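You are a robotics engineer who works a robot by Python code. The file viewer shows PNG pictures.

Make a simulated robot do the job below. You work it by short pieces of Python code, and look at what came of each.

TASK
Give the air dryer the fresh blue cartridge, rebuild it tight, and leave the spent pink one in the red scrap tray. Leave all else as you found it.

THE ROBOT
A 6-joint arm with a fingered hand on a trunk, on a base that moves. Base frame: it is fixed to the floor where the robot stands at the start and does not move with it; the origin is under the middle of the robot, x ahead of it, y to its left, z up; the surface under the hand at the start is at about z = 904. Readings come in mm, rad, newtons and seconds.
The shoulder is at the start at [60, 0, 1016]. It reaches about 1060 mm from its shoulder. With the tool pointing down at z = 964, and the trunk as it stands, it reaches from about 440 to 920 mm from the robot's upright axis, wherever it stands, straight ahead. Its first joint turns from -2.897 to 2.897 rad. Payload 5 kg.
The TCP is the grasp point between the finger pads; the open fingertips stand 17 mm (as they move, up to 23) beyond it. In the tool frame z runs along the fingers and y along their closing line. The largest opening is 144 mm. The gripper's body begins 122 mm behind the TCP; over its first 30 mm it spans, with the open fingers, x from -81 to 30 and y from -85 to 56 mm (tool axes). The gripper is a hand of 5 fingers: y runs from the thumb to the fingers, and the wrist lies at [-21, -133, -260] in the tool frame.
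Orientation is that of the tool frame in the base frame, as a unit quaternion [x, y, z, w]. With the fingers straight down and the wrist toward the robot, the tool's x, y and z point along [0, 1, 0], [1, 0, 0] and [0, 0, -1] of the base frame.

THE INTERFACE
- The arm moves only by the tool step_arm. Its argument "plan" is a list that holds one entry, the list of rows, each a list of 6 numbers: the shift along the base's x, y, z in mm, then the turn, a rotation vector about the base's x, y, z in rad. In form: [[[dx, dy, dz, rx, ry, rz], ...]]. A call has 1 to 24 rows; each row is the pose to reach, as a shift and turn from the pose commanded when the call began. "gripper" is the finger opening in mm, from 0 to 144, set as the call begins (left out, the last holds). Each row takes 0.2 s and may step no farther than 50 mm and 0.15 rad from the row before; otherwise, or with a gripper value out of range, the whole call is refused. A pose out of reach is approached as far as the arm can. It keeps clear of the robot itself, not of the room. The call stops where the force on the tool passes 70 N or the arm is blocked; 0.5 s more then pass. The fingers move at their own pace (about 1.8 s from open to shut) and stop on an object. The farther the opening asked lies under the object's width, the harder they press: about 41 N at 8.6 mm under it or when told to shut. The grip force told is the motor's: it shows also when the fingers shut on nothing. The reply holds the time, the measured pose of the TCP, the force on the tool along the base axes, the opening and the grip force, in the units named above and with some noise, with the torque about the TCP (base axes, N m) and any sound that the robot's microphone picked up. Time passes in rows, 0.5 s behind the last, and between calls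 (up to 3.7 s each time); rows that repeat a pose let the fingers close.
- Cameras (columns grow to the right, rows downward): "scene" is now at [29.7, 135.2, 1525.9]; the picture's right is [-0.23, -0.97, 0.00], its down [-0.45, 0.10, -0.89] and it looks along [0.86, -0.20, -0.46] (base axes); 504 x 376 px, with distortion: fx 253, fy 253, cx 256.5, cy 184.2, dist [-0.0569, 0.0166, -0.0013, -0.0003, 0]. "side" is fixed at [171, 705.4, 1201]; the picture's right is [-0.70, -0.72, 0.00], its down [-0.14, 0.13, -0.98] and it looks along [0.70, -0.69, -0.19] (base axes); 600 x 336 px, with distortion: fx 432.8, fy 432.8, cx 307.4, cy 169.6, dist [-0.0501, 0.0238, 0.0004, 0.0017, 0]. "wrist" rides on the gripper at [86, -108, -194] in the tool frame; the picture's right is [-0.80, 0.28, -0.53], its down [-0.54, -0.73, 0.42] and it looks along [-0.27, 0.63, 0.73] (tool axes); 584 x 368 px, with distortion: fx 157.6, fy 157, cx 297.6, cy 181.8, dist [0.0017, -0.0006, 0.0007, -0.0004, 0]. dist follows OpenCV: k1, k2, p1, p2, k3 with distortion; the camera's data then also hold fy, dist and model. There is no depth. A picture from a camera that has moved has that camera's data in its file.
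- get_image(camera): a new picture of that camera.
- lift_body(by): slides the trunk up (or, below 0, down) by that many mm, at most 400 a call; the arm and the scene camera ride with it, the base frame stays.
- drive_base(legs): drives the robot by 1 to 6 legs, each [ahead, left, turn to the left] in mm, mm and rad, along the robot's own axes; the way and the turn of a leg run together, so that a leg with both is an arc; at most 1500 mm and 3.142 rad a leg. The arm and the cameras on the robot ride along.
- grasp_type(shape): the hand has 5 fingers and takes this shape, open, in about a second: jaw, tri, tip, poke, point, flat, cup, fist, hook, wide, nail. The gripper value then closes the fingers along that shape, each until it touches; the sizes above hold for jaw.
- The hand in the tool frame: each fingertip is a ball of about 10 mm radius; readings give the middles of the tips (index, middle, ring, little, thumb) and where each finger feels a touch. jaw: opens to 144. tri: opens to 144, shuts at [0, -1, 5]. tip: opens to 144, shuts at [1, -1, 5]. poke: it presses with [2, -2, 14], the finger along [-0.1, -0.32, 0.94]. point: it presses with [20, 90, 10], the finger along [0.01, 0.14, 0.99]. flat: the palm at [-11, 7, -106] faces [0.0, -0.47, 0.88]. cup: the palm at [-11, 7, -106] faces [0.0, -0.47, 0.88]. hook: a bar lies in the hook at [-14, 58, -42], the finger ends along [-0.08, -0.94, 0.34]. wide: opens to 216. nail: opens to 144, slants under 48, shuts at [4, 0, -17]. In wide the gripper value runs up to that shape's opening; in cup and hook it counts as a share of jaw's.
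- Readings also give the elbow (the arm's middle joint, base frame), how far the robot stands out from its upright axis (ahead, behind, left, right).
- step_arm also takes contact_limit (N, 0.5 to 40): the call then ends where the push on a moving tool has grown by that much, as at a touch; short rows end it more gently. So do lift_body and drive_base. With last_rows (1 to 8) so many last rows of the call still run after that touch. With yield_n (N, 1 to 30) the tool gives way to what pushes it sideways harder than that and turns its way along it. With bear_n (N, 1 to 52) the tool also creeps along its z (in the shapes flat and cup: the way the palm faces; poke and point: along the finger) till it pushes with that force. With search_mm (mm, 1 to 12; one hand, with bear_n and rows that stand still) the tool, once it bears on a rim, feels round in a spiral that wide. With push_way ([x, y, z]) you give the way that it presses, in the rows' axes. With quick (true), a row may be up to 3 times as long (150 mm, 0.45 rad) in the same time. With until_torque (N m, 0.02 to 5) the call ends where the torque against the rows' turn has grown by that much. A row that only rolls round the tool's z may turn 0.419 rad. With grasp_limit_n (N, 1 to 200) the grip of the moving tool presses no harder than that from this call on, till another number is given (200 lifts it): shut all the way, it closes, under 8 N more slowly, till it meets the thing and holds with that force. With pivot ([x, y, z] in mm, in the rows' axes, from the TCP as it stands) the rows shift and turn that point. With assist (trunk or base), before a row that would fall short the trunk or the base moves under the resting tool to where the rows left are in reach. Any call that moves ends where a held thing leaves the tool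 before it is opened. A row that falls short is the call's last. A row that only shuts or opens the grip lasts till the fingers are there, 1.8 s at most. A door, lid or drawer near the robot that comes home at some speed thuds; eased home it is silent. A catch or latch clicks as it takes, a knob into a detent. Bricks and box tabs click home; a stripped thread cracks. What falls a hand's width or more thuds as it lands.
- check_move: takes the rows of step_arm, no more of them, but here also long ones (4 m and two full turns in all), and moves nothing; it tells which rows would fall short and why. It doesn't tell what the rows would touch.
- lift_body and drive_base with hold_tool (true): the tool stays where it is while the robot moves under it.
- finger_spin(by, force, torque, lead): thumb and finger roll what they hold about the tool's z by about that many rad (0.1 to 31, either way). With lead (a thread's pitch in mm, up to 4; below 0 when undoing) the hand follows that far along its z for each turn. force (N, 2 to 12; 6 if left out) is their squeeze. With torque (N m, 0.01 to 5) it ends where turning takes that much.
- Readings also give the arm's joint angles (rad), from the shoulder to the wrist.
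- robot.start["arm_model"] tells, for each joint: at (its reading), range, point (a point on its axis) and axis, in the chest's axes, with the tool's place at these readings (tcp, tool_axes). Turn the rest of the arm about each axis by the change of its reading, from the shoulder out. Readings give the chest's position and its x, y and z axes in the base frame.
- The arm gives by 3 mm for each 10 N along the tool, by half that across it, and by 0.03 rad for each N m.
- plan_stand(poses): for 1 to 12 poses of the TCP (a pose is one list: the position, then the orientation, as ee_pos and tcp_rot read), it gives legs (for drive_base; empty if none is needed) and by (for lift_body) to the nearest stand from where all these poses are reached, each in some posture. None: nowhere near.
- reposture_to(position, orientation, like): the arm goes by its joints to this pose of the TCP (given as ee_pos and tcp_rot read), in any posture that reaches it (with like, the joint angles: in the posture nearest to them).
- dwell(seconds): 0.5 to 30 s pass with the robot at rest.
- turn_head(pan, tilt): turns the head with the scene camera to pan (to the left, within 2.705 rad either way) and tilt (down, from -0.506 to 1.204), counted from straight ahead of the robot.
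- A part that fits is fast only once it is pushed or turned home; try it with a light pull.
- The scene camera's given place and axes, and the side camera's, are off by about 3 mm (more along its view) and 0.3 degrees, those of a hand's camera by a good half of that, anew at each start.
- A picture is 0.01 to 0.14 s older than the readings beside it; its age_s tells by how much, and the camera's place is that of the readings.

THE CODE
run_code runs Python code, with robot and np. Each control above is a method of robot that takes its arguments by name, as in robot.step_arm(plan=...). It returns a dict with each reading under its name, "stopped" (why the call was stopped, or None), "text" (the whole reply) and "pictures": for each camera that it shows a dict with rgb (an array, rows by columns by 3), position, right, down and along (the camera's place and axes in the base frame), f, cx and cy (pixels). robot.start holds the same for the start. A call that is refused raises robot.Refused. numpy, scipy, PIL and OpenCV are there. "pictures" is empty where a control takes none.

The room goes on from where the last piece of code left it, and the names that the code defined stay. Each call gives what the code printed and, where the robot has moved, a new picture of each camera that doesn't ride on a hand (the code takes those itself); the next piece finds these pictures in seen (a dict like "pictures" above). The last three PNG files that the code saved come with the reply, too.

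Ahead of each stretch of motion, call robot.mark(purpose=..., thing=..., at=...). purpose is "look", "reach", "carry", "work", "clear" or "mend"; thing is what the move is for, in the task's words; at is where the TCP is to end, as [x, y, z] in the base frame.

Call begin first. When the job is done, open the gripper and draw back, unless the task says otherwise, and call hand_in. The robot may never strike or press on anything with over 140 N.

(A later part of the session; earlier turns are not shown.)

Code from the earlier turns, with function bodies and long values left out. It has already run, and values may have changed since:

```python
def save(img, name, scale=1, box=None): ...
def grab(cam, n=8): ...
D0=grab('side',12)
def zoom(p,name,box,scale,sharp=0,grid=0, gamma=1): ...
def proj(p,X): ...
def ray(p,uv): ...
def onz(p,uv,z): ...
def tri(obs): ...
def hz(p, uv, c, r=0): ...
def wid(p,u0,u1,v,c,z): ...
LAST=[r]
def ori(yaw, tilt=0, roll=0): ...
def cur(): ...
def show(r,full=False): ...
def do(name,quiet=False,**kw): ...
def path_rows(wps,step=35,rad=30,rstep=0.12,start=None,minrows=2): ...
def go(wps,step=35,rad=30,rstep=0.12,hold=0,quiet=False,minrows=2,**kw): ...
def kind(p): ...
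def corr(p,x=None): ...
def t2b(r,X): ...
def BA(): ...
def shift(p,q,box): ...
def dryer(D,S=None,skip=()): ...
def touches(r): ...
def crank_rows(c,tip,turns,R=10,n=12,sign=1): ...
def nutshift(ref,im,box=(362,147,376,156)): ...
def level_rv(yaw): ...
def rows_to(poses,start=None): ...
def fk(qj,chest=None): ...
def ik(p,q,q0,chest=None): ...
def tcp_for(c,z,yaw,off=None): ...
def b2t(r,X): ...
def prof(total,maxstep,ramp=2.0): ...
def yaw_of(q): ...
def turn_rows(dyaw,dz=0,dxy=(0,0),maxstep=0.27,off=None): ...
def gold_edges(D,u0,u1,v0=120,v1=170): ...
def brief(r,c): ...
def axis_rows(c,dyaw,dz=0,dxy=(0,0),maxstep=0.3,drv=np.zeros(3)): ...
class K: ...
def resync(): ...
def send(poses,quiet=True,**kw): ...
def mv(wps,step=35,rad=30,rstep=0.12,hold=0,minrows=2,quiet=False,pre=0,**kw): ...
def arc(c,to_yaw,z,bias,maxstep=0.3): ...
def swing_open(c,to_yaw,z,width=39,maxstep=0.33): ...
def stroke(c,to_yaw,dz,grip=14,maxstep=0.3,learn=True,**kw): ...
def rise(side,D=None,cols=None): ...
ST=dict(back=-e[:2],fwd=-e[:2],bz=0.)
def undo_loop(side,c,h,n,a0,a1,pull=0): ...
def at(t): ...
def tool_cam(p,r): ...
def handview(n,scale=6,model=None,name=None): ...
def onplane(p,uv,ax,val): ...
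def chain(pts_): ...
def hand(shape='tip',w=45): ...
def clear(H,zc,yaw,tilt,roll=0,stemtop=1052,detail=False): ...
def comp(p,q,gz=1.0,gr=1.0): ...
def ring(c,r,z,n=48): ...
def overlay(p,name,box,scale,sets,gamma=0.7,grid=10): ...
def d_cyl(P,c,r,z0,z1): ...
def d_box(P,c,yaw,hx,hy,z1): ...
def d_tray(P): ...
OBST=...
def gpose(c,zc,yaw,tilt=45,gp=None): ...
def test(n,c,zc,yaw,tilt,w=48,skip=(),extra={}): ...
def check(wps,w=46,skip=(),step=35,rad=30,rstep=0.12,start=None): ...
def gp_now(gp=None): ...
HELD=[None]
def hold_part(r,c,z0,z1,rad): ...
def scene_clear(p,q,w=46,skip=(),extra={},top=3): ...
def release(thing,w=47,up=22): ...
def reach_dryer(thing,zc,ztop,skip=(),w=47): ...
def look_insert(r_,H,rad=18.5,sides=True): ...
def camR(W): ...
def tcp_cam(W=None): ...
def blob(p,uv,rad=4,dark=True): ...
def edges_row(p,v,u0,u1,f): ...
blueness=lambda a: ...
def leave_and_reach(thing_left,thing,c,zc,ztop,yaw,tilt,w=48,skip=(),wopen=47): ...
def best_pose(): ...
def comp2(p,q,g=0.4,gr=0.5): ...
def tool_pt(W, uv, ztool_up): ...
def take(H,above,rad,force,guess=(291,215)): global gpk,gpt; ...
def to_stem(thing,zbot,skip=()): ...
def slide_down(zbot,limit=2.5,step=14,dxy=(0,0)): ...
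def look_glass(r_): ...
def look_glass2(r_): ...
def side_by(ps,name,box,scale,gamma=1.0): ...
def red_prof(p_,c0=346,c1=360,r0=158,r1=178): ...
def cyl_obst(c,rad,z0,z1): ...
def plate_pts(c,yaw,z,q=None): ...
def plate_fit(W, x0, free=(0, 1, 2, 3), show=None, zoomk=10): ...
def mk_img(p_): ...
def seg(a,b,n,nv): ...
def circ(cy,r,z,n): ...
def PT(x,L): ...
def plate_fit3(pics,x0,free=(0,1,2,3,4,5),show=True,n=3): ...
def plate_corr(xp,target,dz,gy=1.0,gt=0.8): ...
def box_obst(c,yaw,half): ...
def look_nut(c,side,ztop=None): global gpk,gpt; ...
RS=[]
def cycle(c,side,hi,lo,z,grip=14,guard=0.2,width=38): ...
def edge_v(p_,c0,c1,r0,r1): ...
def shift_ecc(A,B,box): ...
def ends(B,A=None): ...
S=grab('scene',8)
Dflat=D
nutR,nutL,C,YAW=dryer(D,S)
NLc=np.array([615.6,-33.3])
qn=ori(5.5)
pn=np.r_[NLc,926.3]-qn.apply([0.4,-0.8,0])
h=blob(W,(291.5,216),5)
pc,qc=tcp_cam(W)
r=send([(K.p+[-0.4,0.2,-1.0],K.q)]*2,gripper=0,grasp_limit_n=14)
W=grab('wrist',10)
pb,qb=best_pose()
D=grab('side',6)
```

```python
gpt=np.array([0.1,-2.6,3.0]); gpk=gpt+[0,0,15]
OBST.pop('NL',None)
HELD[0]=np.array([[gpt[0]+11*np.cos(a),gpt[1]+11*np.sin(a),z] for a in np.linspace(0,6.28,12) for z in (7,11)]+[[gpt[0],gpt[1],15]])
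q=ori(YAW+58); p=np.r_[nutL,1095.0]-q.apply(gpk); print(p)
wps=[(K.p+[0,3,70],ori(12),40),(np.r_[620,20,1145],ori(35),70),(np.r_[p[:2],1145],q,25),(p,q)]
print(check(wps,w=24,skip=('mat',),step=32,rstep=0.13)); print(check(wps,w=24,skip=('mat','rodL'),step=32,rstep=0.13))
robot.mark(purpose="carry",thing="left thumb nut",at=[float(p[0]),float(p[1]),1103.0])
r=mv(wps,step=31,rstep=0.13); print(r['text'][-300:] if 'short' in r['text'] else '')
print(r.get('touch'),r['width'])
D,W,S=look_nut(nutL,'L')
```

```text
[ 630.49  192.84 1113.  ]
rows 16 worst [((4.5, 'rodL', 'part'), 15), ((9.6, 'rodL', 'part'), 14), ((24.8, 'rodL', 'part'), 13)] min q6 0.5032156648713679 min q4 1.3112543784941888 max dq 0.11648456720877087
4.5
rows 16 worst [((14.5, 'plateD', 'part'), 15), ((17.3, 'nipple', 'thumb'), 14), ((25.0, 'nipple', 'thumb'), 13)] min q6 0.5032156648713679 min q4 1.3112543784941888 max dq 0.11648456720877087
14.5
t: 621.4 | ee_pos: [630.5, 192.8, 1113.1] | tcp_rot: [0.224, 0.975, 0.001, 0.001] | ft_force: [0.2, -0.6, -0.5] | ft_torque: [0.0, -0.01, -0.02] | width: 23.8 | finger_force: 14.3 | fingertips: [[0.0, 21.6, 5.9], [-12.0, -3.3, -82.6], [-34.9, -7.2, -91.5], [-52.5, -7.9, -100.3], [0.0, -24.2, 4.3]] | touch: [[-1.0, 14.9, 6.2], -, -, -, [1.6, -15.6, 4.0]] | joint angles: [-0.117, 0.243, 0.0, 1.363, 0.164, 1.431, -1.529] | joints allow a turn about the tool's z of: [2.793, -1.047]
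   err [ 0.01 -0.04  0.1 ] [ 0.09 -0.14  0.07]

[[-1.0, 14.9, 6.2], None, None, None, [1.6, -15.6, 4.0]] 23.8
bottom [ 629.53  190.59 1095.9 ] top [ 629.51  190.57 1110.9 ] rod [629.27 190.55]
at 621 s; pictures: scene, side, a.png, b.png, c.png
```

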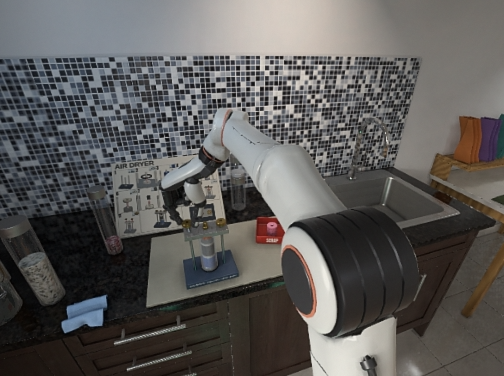

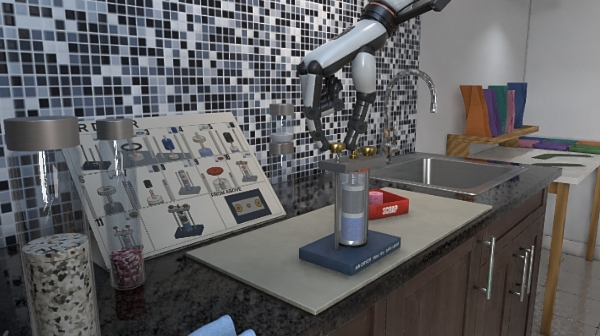

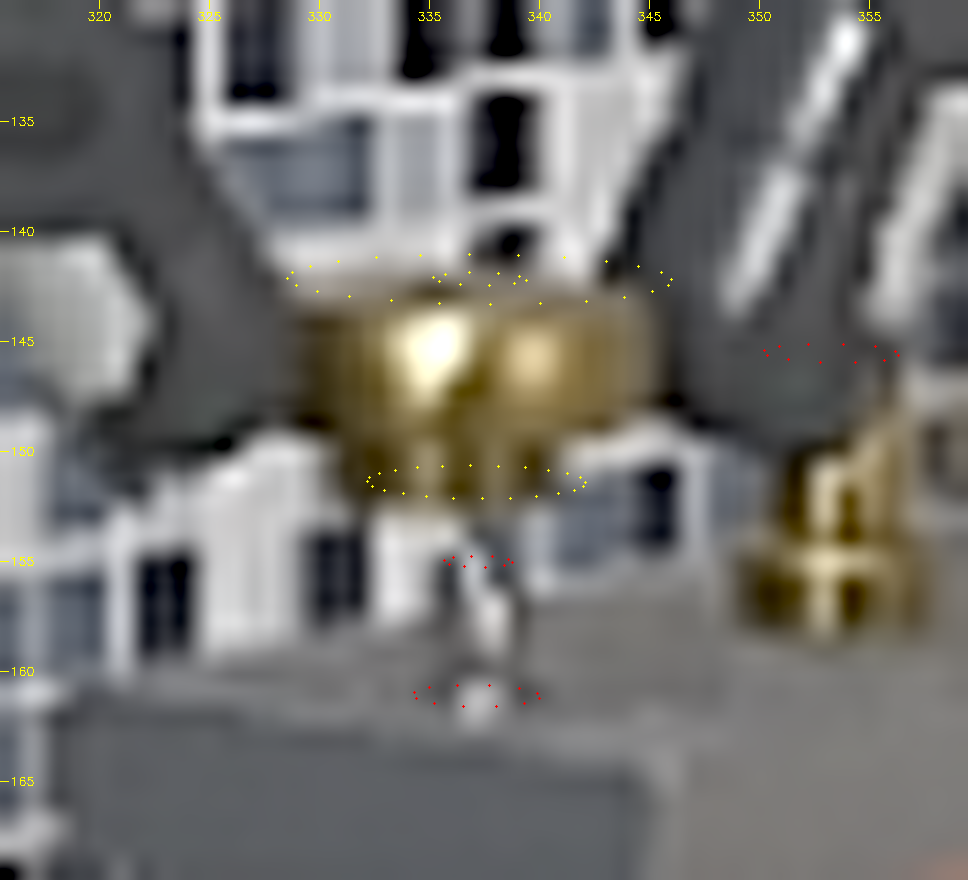

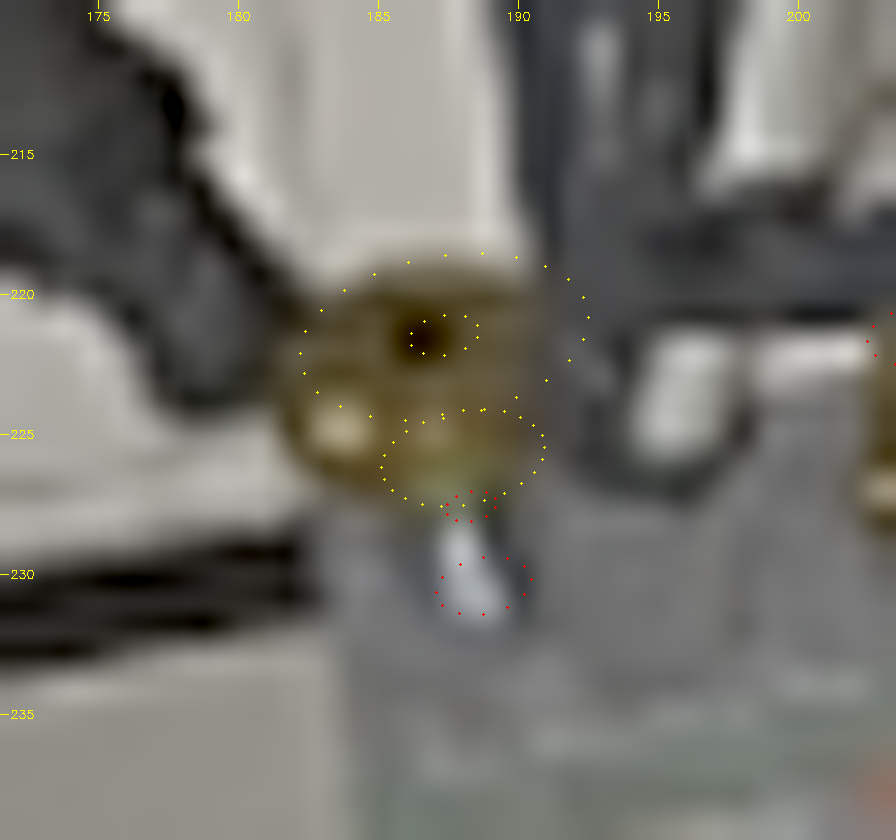

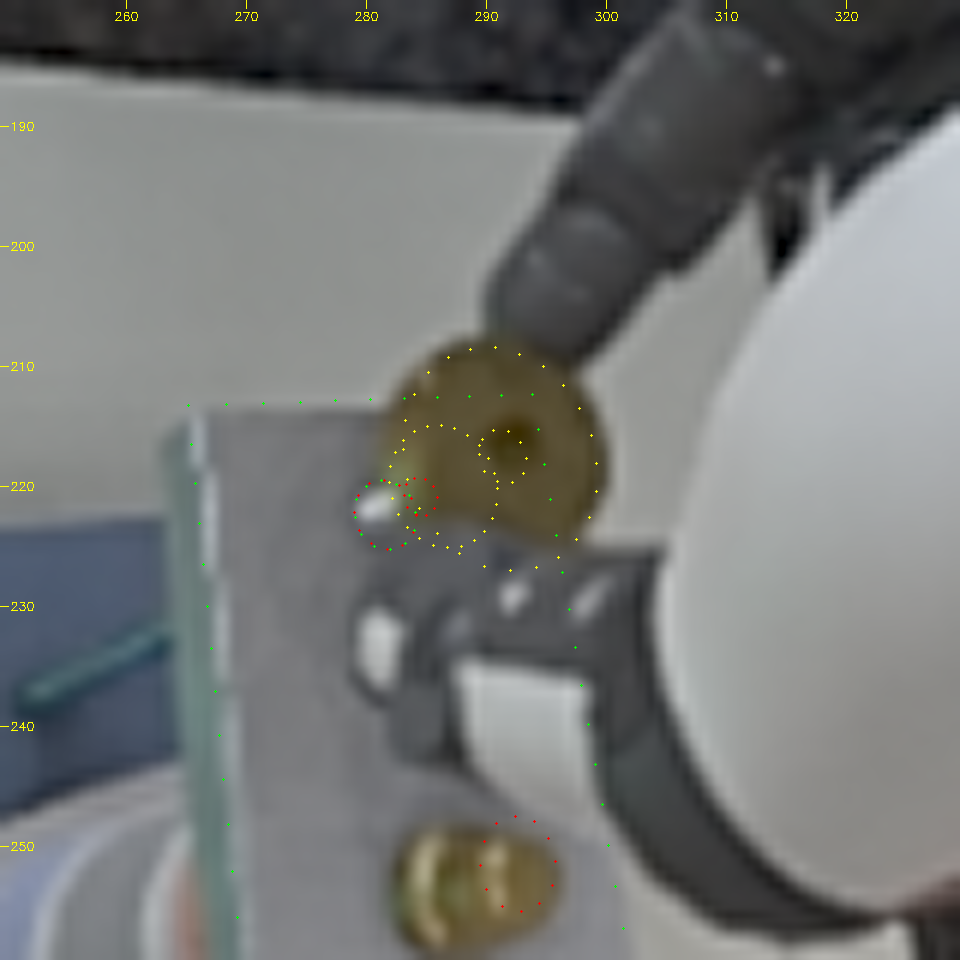

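```python
gpt=np.array([0.2,-0.5,3.3]); gpk=gpt+[0,0,15]
r=send([(K.p+[-0.5,-1.3,-1.0],K.q),(K.p+[-0.8,-2.0,-2.5],K.q)]); print(r['ft_force'])
D,W,S=look_nut(nutL,'L')
```

```text
[0.5, -0.4, -1.2]
bottom [ 630.11  190.47 1092.66] top [ 630.08  190.46 1107.66] rod [629.27 190.55]
at 622 s; pictures: scene, side, a.png, b.png, c.png
```

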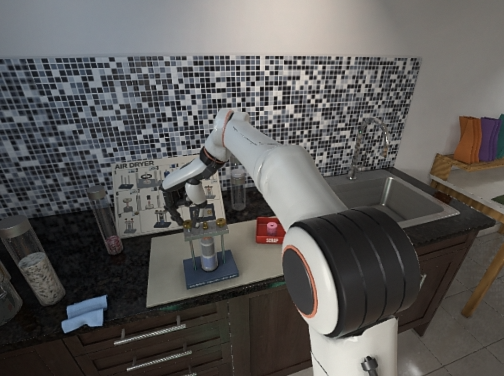

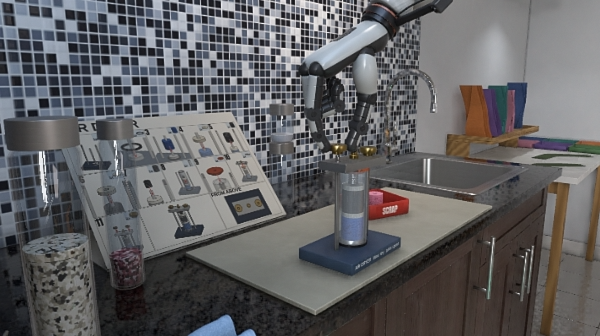

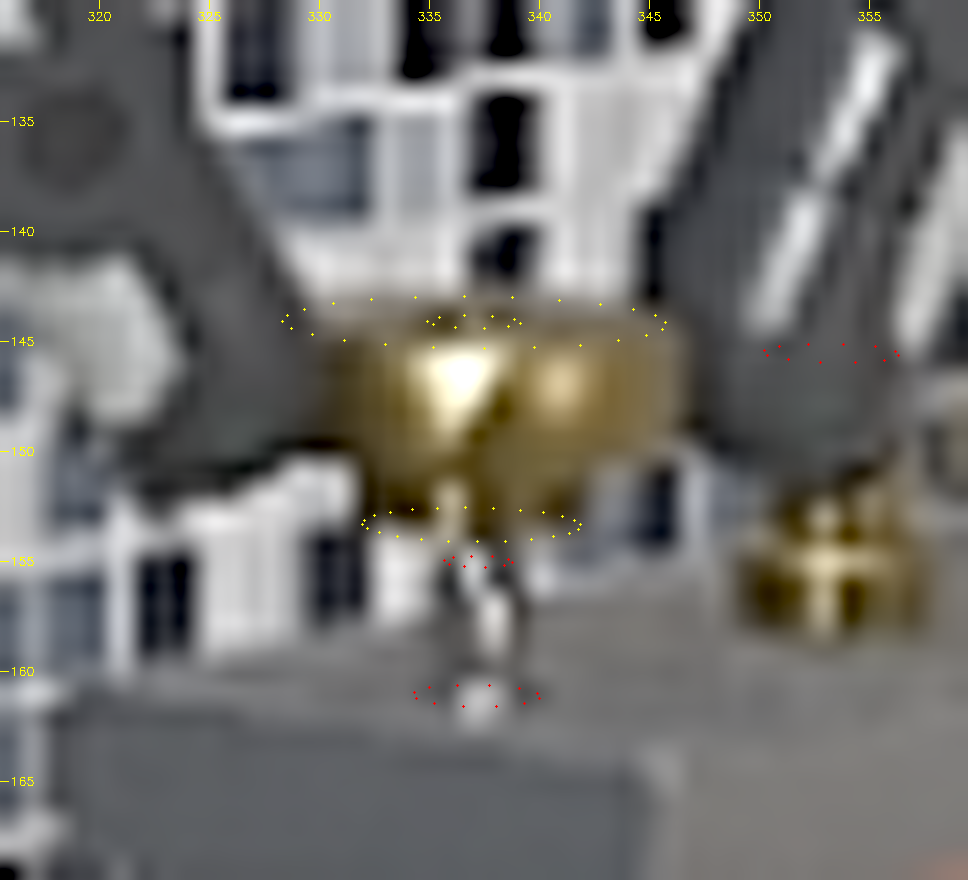

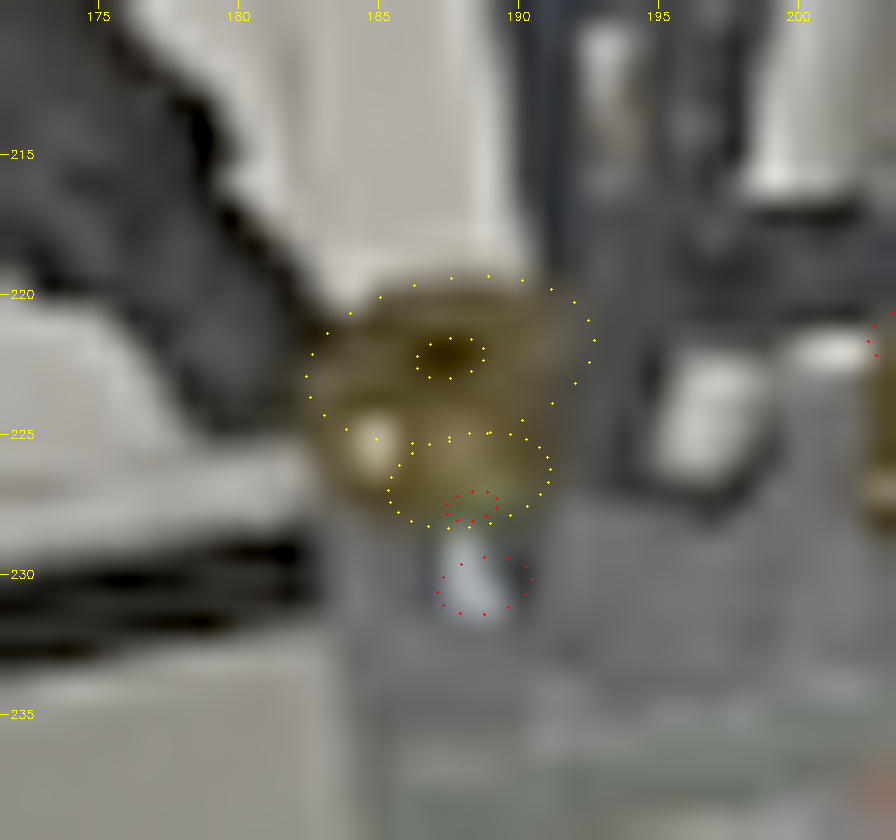

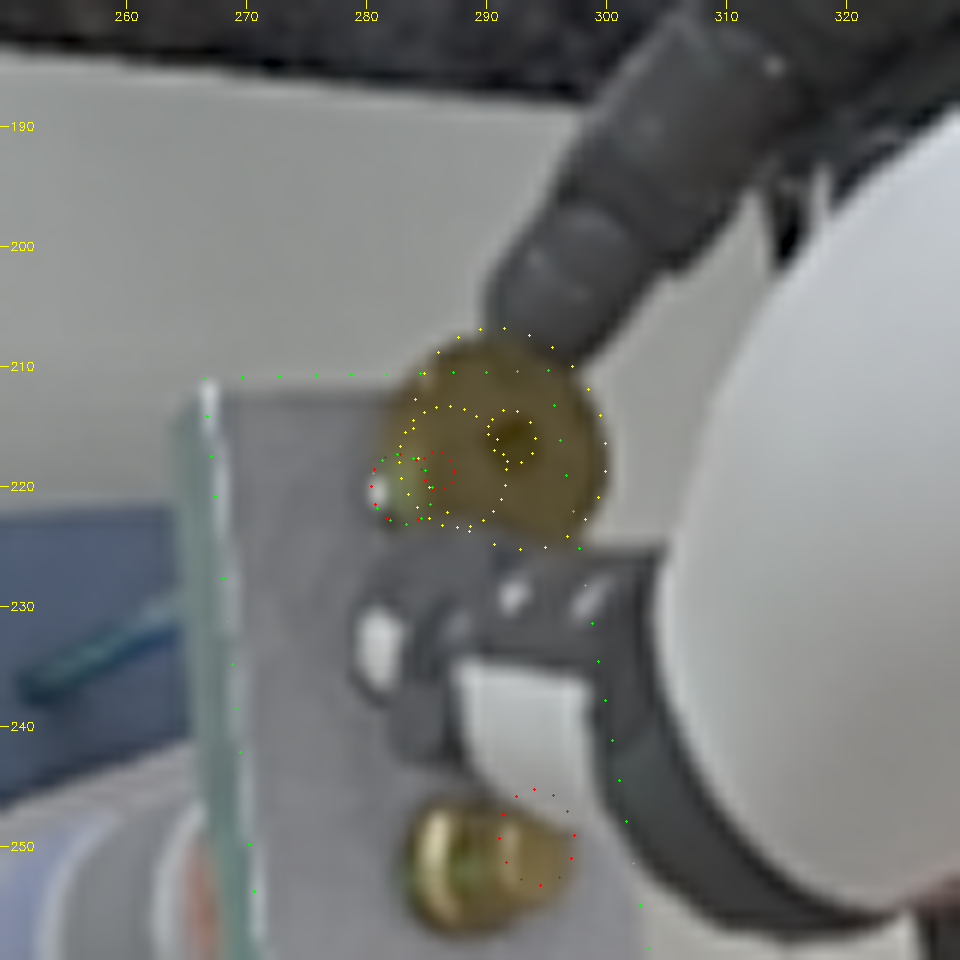

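```python
r=send([(K.p+[-0.6,-0.1,-z],K.q) for z in np.linspace(1.5,10.5,7)],contact_limit=2.0); print(r['stopped'],r['ft_force'],r['ee_pos'],r['width'],r.get('touch'),r['t'],r.get('sound'))
D=grab('side',10); print('rise',rise('L',D),rise('L',D,(339,342)), best_pose()[0])
side_by([D0,D],'b.png',(320,138,356,168),16)
```

```text
stopped in row 7: the force on the tool changed by as much as was asked; the commanded pose now lies on the row's line, as far along as the tool got [-0.9, -0.5, 0.2] [630.8, 190.7, 1103.1] 23.8 [[-1.1, 15.5, 5.2], None, None, None, [0.5, -15.6, 3.2]] 624.4 None
rise 4.99 5.22 [ 629.78  190.69 1103.06]
at 624 s; pictures: scene, side, tmp.png, b.png
```

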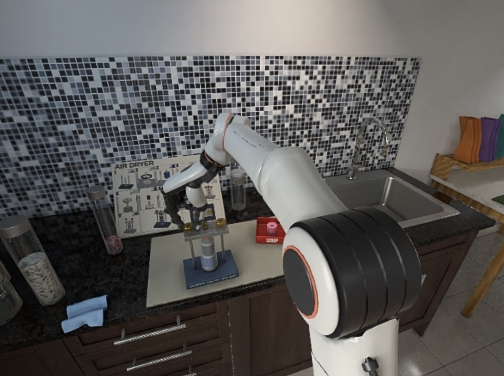

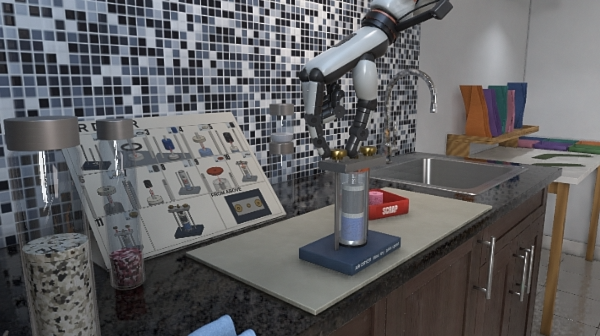

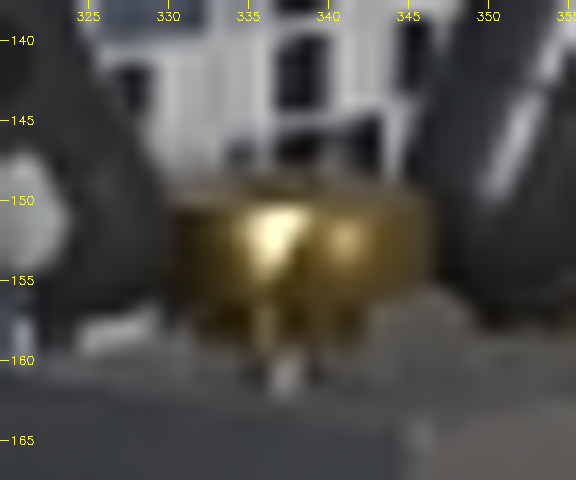

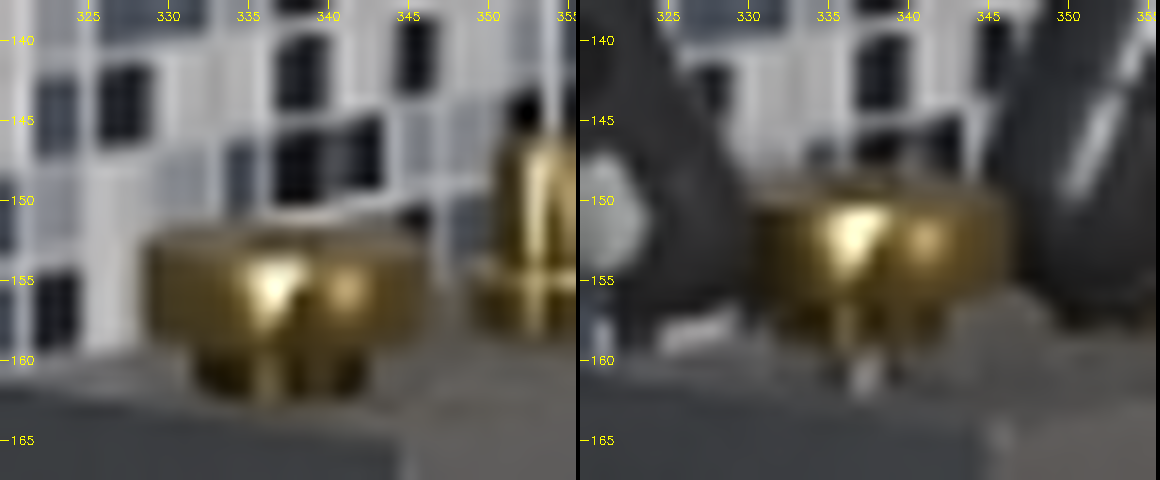

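```python
STR=dict(ST); RSR=list(RS); RS.clear(); HELD[0]=None
OFF=np.array([0.3,-0.6,0]); ST.update(back=np.array([-0.3,-0.3]),fwd=np.array([0.3,0.0]),bz=-0.5)
robot.mark(purpose="work",thing="left thumb nut",at=[float(nutL[0]),float(nutL[1]),1100.0])
r=send(arc(nutL,-72,K.p[2]-0.9,ST['fwd'],0.27),until_torque=0.25); e=brief(r,nutL); print(r['text'][-300:] if 'short' in r['text'] else '')
if not r['stopped']:
    for i in range(2):
        r,D=cycle(nutL,'L',57,-72,1101.2)
        if r['stopped'] or 'short' in r['text']: break
    side_by([D0,D],'b.png',(320,138,356,168),16)
```

```text
t 627.1 yaw -72 exy [-0.04  0.32] z 1103.1 F [4.3, 0.4, 2.0] Tz 0.01 w 23.8 touch [[-1.3, 15.0, 6.0], [1.6, -14.0, 4.2]]  

  t 631.5 yaw 57 exy [-1.21  0.05] z 1099.8 F [0.6, 0.3, -0.1] Tz 0.0 w 37.8 touch []  
  rise 4.48
  t 635.1 yaw -72 exy [1.57 0.92] z 1099.4 F [7.1, -0.2, -1.0] Tz 0.03 w 23.2 touch [[1.9, 15.0, 6.3], [2.6, -13.7, 4.9]]  
  t 639.8 yaw 57 exy [-0.1  -0.65] z 1101.0 F [0.3, -0.2, -0.5] Tz 0.02 w 39.7 touch []  
  rise 3.97
  t 643.1 yaw -72 exy [ 1.86 -0.08] z 1100.3 F [2.3, -1.1, -0.7] Tz 0.02 w 25.2 touch [[1.5, 14.8, 6.0], [0.1, -15.1, 3.6]]
at 643 s; pictures: scene, side, tmp.png, b.png
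```

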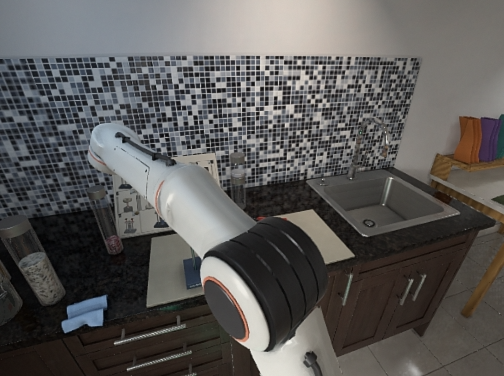

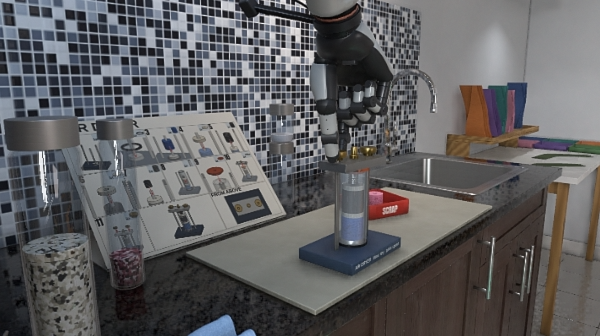

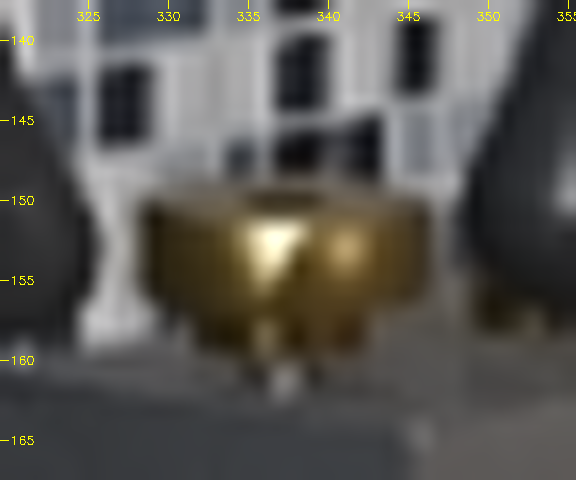

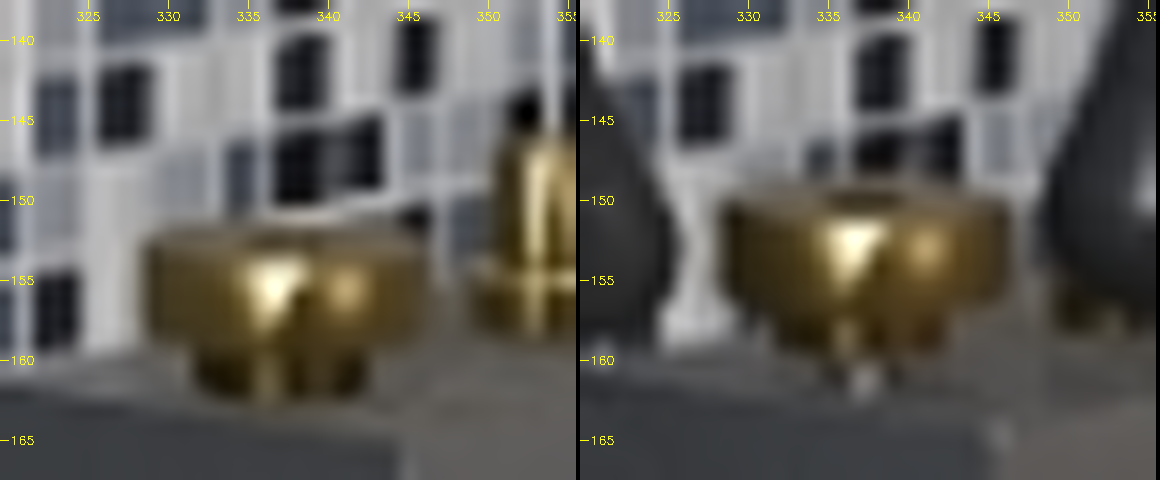

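```python
print(ST); ST['fwd']=np.array([2.2,0.0])
for i in range(6):
    z=1099.9+max(0,RS[-1]-0.45-2.9)
    r,D=cycle(nutL,'L',57,-72,min(z,1101.2),guard=0.15)
    if r['stopped'] or 'short' in r['text']: break
print(ST,RS); print(ends(D))
side_by([D0,D],'b.png',(320,138,356,168),16)
```

```text
{'back': array([ 0.22, -0.06]), 'fwd': array([ 1.71, -0.2 ]), 'bz': 0.14000000000005455}
  t 646.8 yaw 57 exy [ 0.1  -0.25] z 1100.1 F [-0.8, 0.0, 0.8] Tz 0.03 w 38.4 touch []  
  rise 3.49
  t 650.4 yaw -72 exy [2.37 0.32] z 1099.1 F [4.3, 2.9, 0.8] Tz -0.01 w 23.6 touch [[-1.8, 14.7, 5.7], [-0.8, -15.2, 4.5]]  
  t 654.8 yaw 57 exy [-0.31  1.05] z 1099.8 F [-0.2, -0.7, -0.1] Tz 0.01 w 37.6 touch []  
  rise 3.1
  t 658.0 yaw -72 exy [2.96 0.42] z 1098.2 F [0.5, -0.9, 1.4] Tz 0.07 w 23.1 touch [[-0.4, 14.4, 5.8], [0.2, -15.4, 4.6]]  
  t 661.5 yaw 57 exy [ 0.7  -0.15] z 1100.1 F [0.1, -0.2, -0.1] Tz -0.04 w 40.3 touch []  
  rise 2.7
  t 665.0 yaw -72 exy [2.26 0.62] z 1099.0 F [-0.3, -0.7, -0.4] Tz 0.02 w 24.3 touch [[0.1, 15.0, 6.2], [-1.0, -13.9, 3.5]]  
  t 668.7 yaw 57 exy [-0.71 -1.85] z 1100.1 F [-0.6, -0.7, -0.5] Tz 0.0 w 38.9 touch []  
  rise 2.27
  t 672.4 yaw -72 exy [2.46 0.02] z 1099.1 F [0.0, -0.9, 0.4] Tz 0.02 w 22.9 touch [[0.6, 14.0, 5.5], [-0.3, -15.1, 3.8]]  
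  t 675.9 yaw 57 exy [-1.21 -0.25] z 1099.3 F [-0.1, -0.1, 0.0] Tz -0.01 w 39.8 touch []  
  rise 1.81
  t 679.5 yaw -72 exy [3.46 0.32] z 1098.8 F [2.8, 0.0, -0.1] Tz 0.0 w 24.3 touch [[-1.2, 14.5, 6.2], [-0.5, -15.7, 4.3]]  
  t 683.0 yaw 57 exy [0.39 0.95] z 1101.0 F [-1.0, -0.4, 1.5] Tz -0.01 w 38.9 touch []  
  rise 1.4
  t 686.7 yaw -72 exy [1.96 0.02] z 1098.0 F [1.0, -1.6, -0.4] Tz 0.01 w 23.5 touch [[-0.9, 14.0, 5.7], [0.2, -15.7, 4.1]]  
{'back': array([0.64, 0.14]), 'fwd': array([ 3.45, -0.18]), 'bz': 0.04400000000041471} [np.float64(4.48), np.float64(3.97), np.float64(3.49), np.float64(3.1), np.float64(2.7), np.float64(2.27), np.float64(1.81), np.float64(1.4)]
{'left': (array([ 0.16, -0.48]), 0.591), 'corner': (array([ 0.05, -0.58]), 0.939), 'right': (array([ 0.57, -0.11]), 0.825), 'base': (array([0.01, 0.02]), 0.998)}
at 687 s; pictures: scene, side, tmp.png, b.png
```

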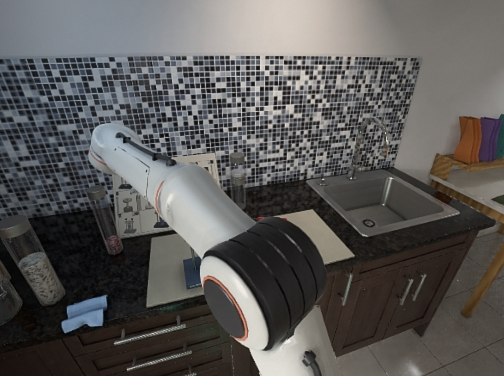

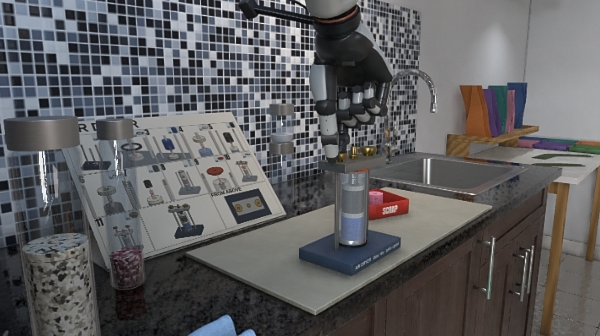

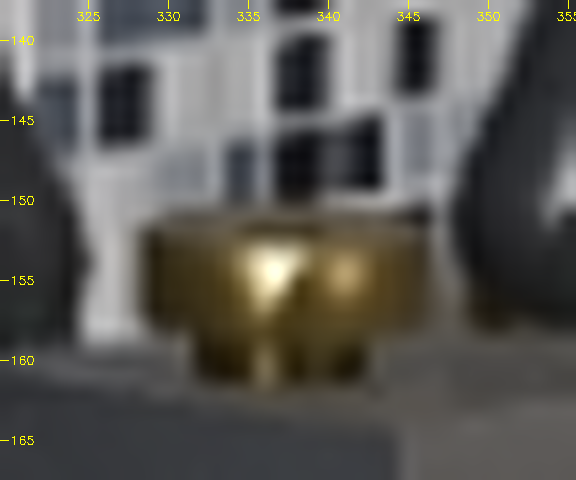

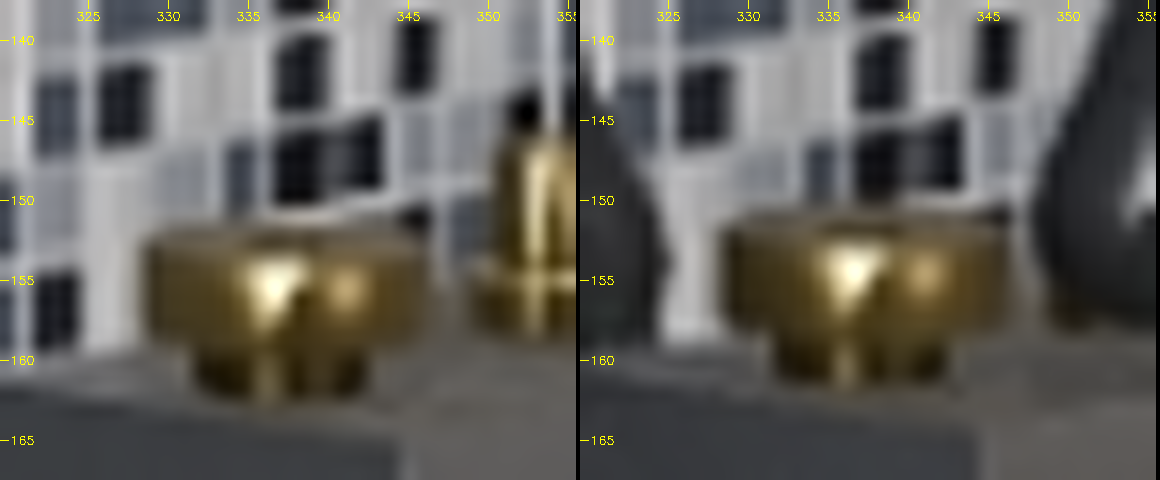

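```python
def cyc2(c,side,hi,lo,guard,grip=14,ms=0.2,z=1099.9):
    r,e=swing_open(c,hi,z,width=38)
    D=grab('side',16); RS.append(rise(side,D)); print('  rise L',rise('L',D),'R',rise('R',D),ends(D))
    r,e=stroke(c,lo,-0.2,grip=grip,maxstep=ms,until_torque=guard); print('  T',r['ft_torque'],r.get('sound'))
    return r,D
r,D=cyc2(nutL,'L',57,-72,0.15,ms=0.25)
if not r['stopped']: r,D=cyc2(nutL,'L',57,-72,0.15)
D2=grab('side',16); print(ends(D2))
side_by([D0,D,D2],'b.png',(312,140,392,180),5)
```

```text
t 690.3 yaw 57 exy [-0.41  1.15] z 1098.8 F [-1.0, -0.7, 0.5] Tz -0.01 w 38.8 touch []  
  rise L 0.97 R 0.32 {'left': (array([ 0.33, -0.5 ]), 0.471), 'corner': (array([-0.01, -0.53]), 0.912), 'right': (array([ 0.54, -0.15]), 0.822), 'base': (array([0.01, 0.01]), 0.999)}
  t 694.1 yaw -72 exy [ 2.96 -0.58] z 1098.7 F [-0.5, -2.1, 0.2] Tz 0.01 w 22.2 touch [[-0.6, 14.2, 5.8], [0.0, -14.8, 3.8]]  
  T [-0.06, 0.01, 0.01] None
  t 697.6 yaw 57 exy [ 0.6  -0.45] z 1098.2 F [0.0, 0.7, -0.4] Tz 0.02 w 41.1 touch []  
  rise L 0.63 R 0.33 {'left': (array([-0.26, -0.12]), 0.662), 'corner': (array([ 0.31, -0.26]), 0.927), 'right': (array([-0.05, -0.06]), 0.842), 'base': (array([0.02, 0.01]), 0.999)}
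  t 701.6 yaw -72 exy [2.06 0.32] z 1098.6 F [-1.4, 1.6, 0.4] Tz 0.06 w 24.1 touch [[-0.2, 13.9, 5.4], [-1.5, -14.8, 3.5]]  
  T [-0.01, 0.05, 0.06] None
{'left': (array([-0.45, -0.21]), 0.591), 'corner': (array([ 0.01, -0.12]), 0.96), 'right': (array([ 0.25, -0.11]), 0.839), 'base': (array([0.01, 0.02]), 0.998)}
at 702 s; pictures: scene, side, tmp.png, b.png
```

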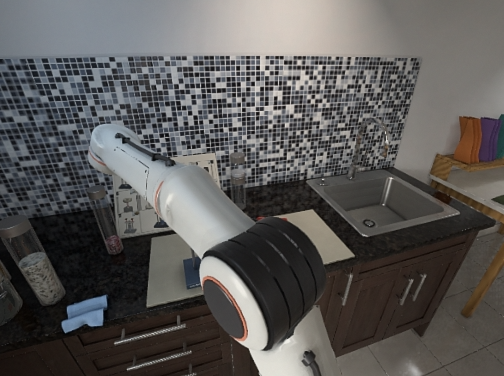

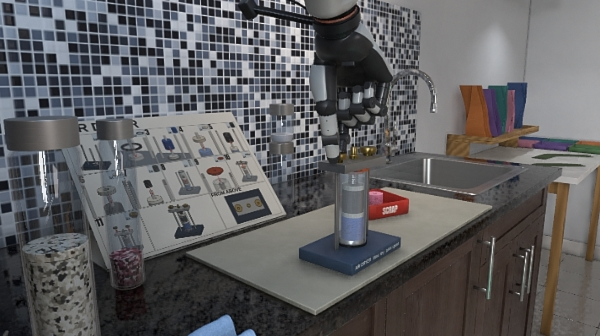

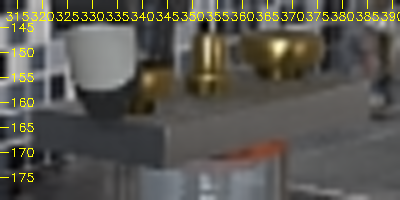

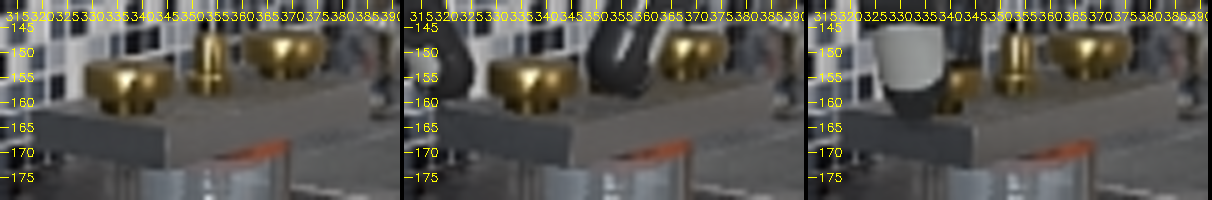

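```python
r,D=cyc2(nutL,'L',57,-72,0.16,grip=16,ms=0.15)
D2=grab('side',16); print(ends(D2))
side_by([D0,D,D2],'b.png',(312,140,392,180),5)
```

```text
t 705.2 yaw 57 exy [-0.   -1.55] z 1099.4 F [0.5, -1.2, 0.1] Tz -0.04 w 37.7 touch []  
  rise L 0.22 R 0.36 {'left': (array([-0.31, -0.08]), 0.771), 'corner': (array([-0.04, -0.05]), 0.956), 'right': (array([-0.17, -0.06]), 0.841), 'base': (array([0.04, 0.01]), 0.998)}
  t 709.9 yaw -72 exy [1.96 0.62] z 1103.2 F [-1.6, 0.3, 3.4] Tz 0.13 w 22.7 touch [[0.1, 14.6, 6.8], [-1.0, -14.8, 7.0]]  
  T [0.1, -0.03, 0.13] None
{'left': (array([-0.6 ,  0.21]), 0.753), 'corner': (array([0.02, 0.16]), 0.952), 'right': (array([-0.07,  0.02]), 0.858), 'base': (array([0.01, 0.02]), 0.997)}
at 710 s; pictures: scene, side, tmp.png, b.png
```

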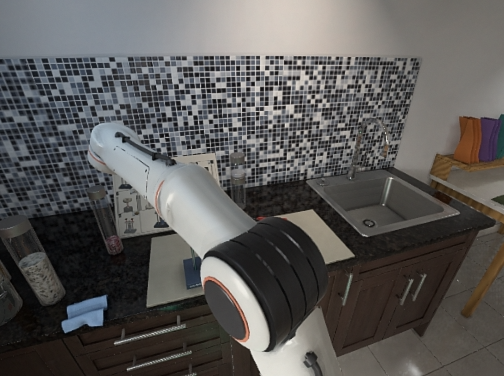

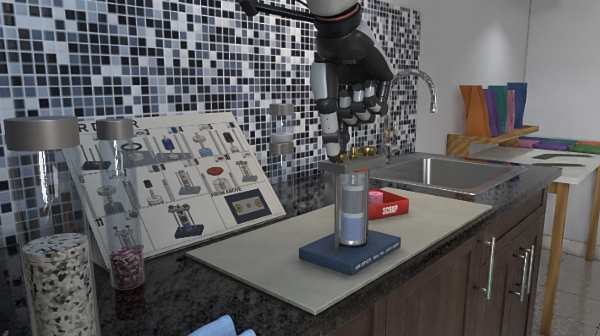

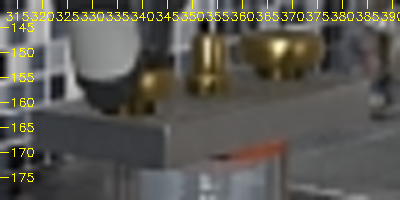

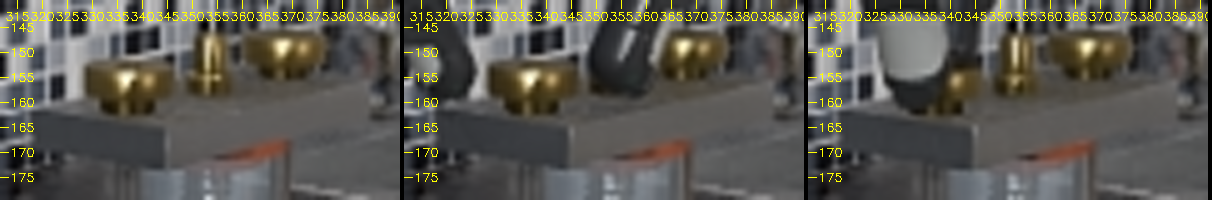

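```python
STL=dict(ST); ST.update(STR); OFF=np.array([0.5,-1.0,0])
OBST['nutLD']=cyl_obst(nutL,15,1080,1096)
st=(K.p+[0,0,26],K.q)
p,q=tcp_for(nutR,1099.0,YAW+70); p=p+np.r_[ST['back'],0]
wps=[(np.r_[C+[0,15],1130],ori(YAW-25),30),(np.r_[p[:2],1128],ori(YAW+66),18),(p,q)]
print(check([st],w=38,step=12,skip=('rodL',))); print(check(wps,w=38,step=30,rstep=0.145,start=st,skip=('plateD',)))
print(robot.check_move(plan=[rows_to([st],(K.p,K.q))])['text'][:100])
robot.mark(purpose="clear",thing="left thumb nut",at=st[0].tolist())
r=mv([st],pre=1,step=13,gripper=38,quiet=True); print(r['ft_force'],r['width'],r.get('touch'),r['stopped'],r['ee_pos'],'short' in r['text'])
```

```text
rows 4 worst [((3.2, 'nutLD', 'thumb'), 0), ((7.6, 'nipple', 'index'), 1), ((11.9, 'nipple', 'index'), 2)] min q6 2.011923087559526 min q4 1.1097819060657221 max dq 0.034350512137317435
3.2
rows 21 worst [((-1.1, 'nipple', 'index'), 20), ((1.5, 'nipple', 'index'), 19), ((9.4, 'nipple', 'index'), 18)] min q6 1.0271783264678809 min q4 1.130388629359355 max dq 0.24730579916351647
-1.1
every row is in reach
fingertips at the last pose, as now bent (base frame): [[641.0, 171.0, 1120.0]
[-0.3, 0.4, -0.4] 36.7 None None [631.9, 189.9, 1126.1] False
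at 712 s; pictures: scene, side
```

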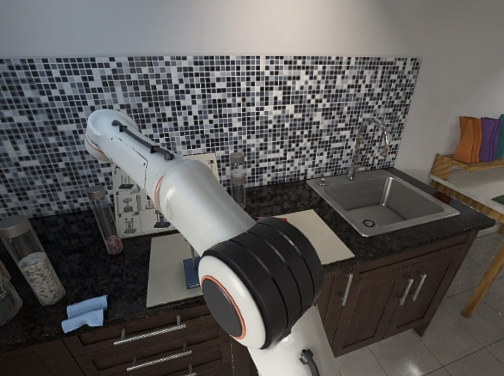

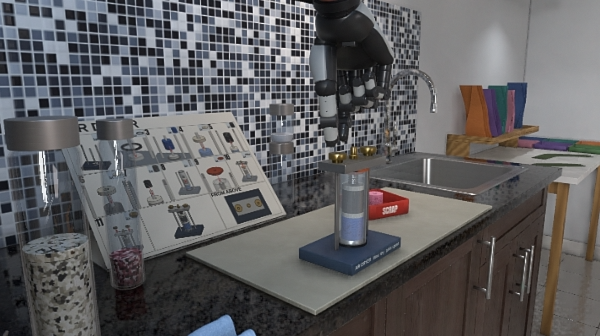

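```python
D=grab('side',24)
def nuts(B):
    return dict(L=shift_ecc(D0,B,(331,152,344,161)),R=shift_ecc(D0,B,(363,146,375,154)),nip=shift_ecc(D0,B,(350,150,357,159)),corner=shift_ecc(D0,B,(340,165,351,176)),base=shift_ecc(D0,B,(340,250,400,278)))
print(nuts(D),rise('L',D),rise('R',D)); print('flat',nuts(Dflat))
side_by([D0,D],'b.png',(322,140,382,178),10)
p,q=tcp_for(nutR,1099.0,YAW+66); p=p+np.r_[ST['back'],0]
wps=[(np.r_[C+[0,15],1130],ori(YAW-25),30),(np.r_[p[:2],1128],ori(YAW+62),18),(p,q)]
print(check(wps,w=38,step=30,rstep=0.145,skip=('plateD',)))
robot.mark(purpose="reach",thing="right thumb nut",at=p.tolist())
r=mv(wps,step=30,rstep=0.145,quiet=True); e=brief(r,nutR); print('short' in r['text'])
```

```text
{'L': (array([-0.08,  0.06]), 0.975), 'R': (array([-0.62, -0.07]), 0.991), 'nip': (array([-0.25, -0.15]), 0.913), 'corner': (array([-0.17, -0.09]), 0.962), 'base': (array([ 0.01, -0.09]), 0.99)} -0.04 0.5
flat {'L': (array([1.08, 1.7 ]), 0.387), 'R': (array([-0.66,  0.02]), 0.993), 'nip': (array([ 0.03, -0.11]), 0.969), 'corner': (array([ 0.25, -0.62]), 0.916), 'base': (array([-0.02, -0.09]), 0.99)}
rows 20 worst [((1.2, 'nipple', 'index'), 19), ((3.6, 'nipple', 'index'), 18), ((11.3, 'nipple', 'index'), 17)] min q6 1.0285652320895362 min q4 1.1309689494686515 max dq 0.25503566342025735
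1.2
  t 716.7 yaw 66 exy [-0.43 -0.13] z 1097.2 F [-0.5, -0.2, 0.0] Tz 0.0 w 36.7 touch []  
False
at 717 s; pictures: scene, side, tmp.png, b.png
```

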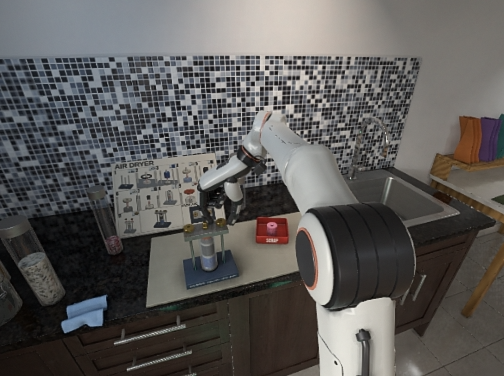

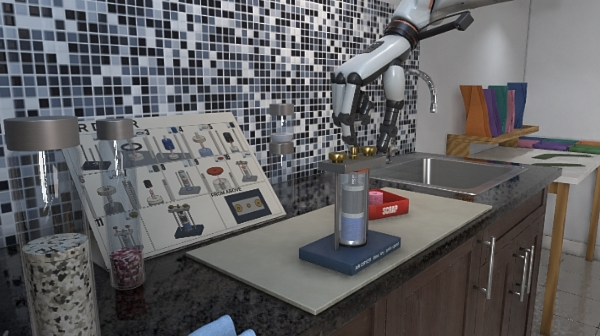

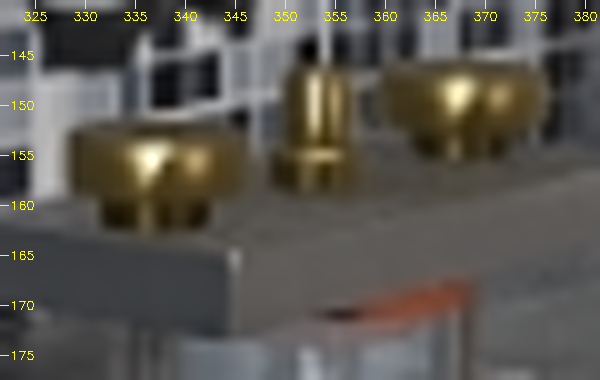

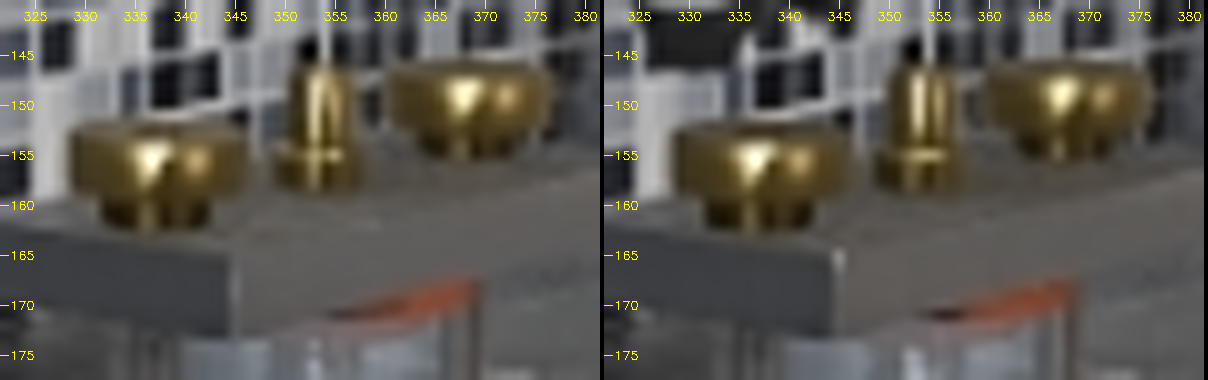

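```python
robot.mark(purpose="work",thing="right thumb nut",at=[float(nutR[0]),float(nutR[1]),1099.0])
r,e=stroke(nutR,-58,0.3,grip=20,maxstep=0.15,until_torque=0.2); print('  T',r['ft_torque'],r.get('sound'),r['finger_force'])
D=grab('side',24); print(nuts(D),ends(D))
side_by([D0,D],'b.png',(322,140,382,178),10)
```

```text
t 721.2 yaw -27 exy [-1.69 -8.31] z 1097.8 F [-5.7, -11.5, -0.2] Tz 0.14 w 18.0 touch [[2.7, 11.8, 5.2], [3.3, -15.2, 4.3]] stopped in row 14: the torque grew by the amount asked; the commanded pose is now the measured one 
  T [0.0, -0.01, 0.14] None 19.7
{'L': (array([-0.09,  0.1 ]), 0.992), 'R': (array([-0.87,  0.27]), 0.892), 'nip': (array([-0.27,  0.11]), 0.891), 'corner': (array([-0.22,  0.02]), 0.957), 'base': (array([ 0.01, -0.05]), 0.987)} {'left': (array([-0.53, -0.05]), 0.837), 'corner': (array([-0.04,  0.12]), 0.938), 'right': (array([-0.06, -0.09]), 0.83), 'base': (array([ 0.05, -0.  ]), 0.998)}
at 721 s; pictures: scene, side, tmp.png, b.png
```

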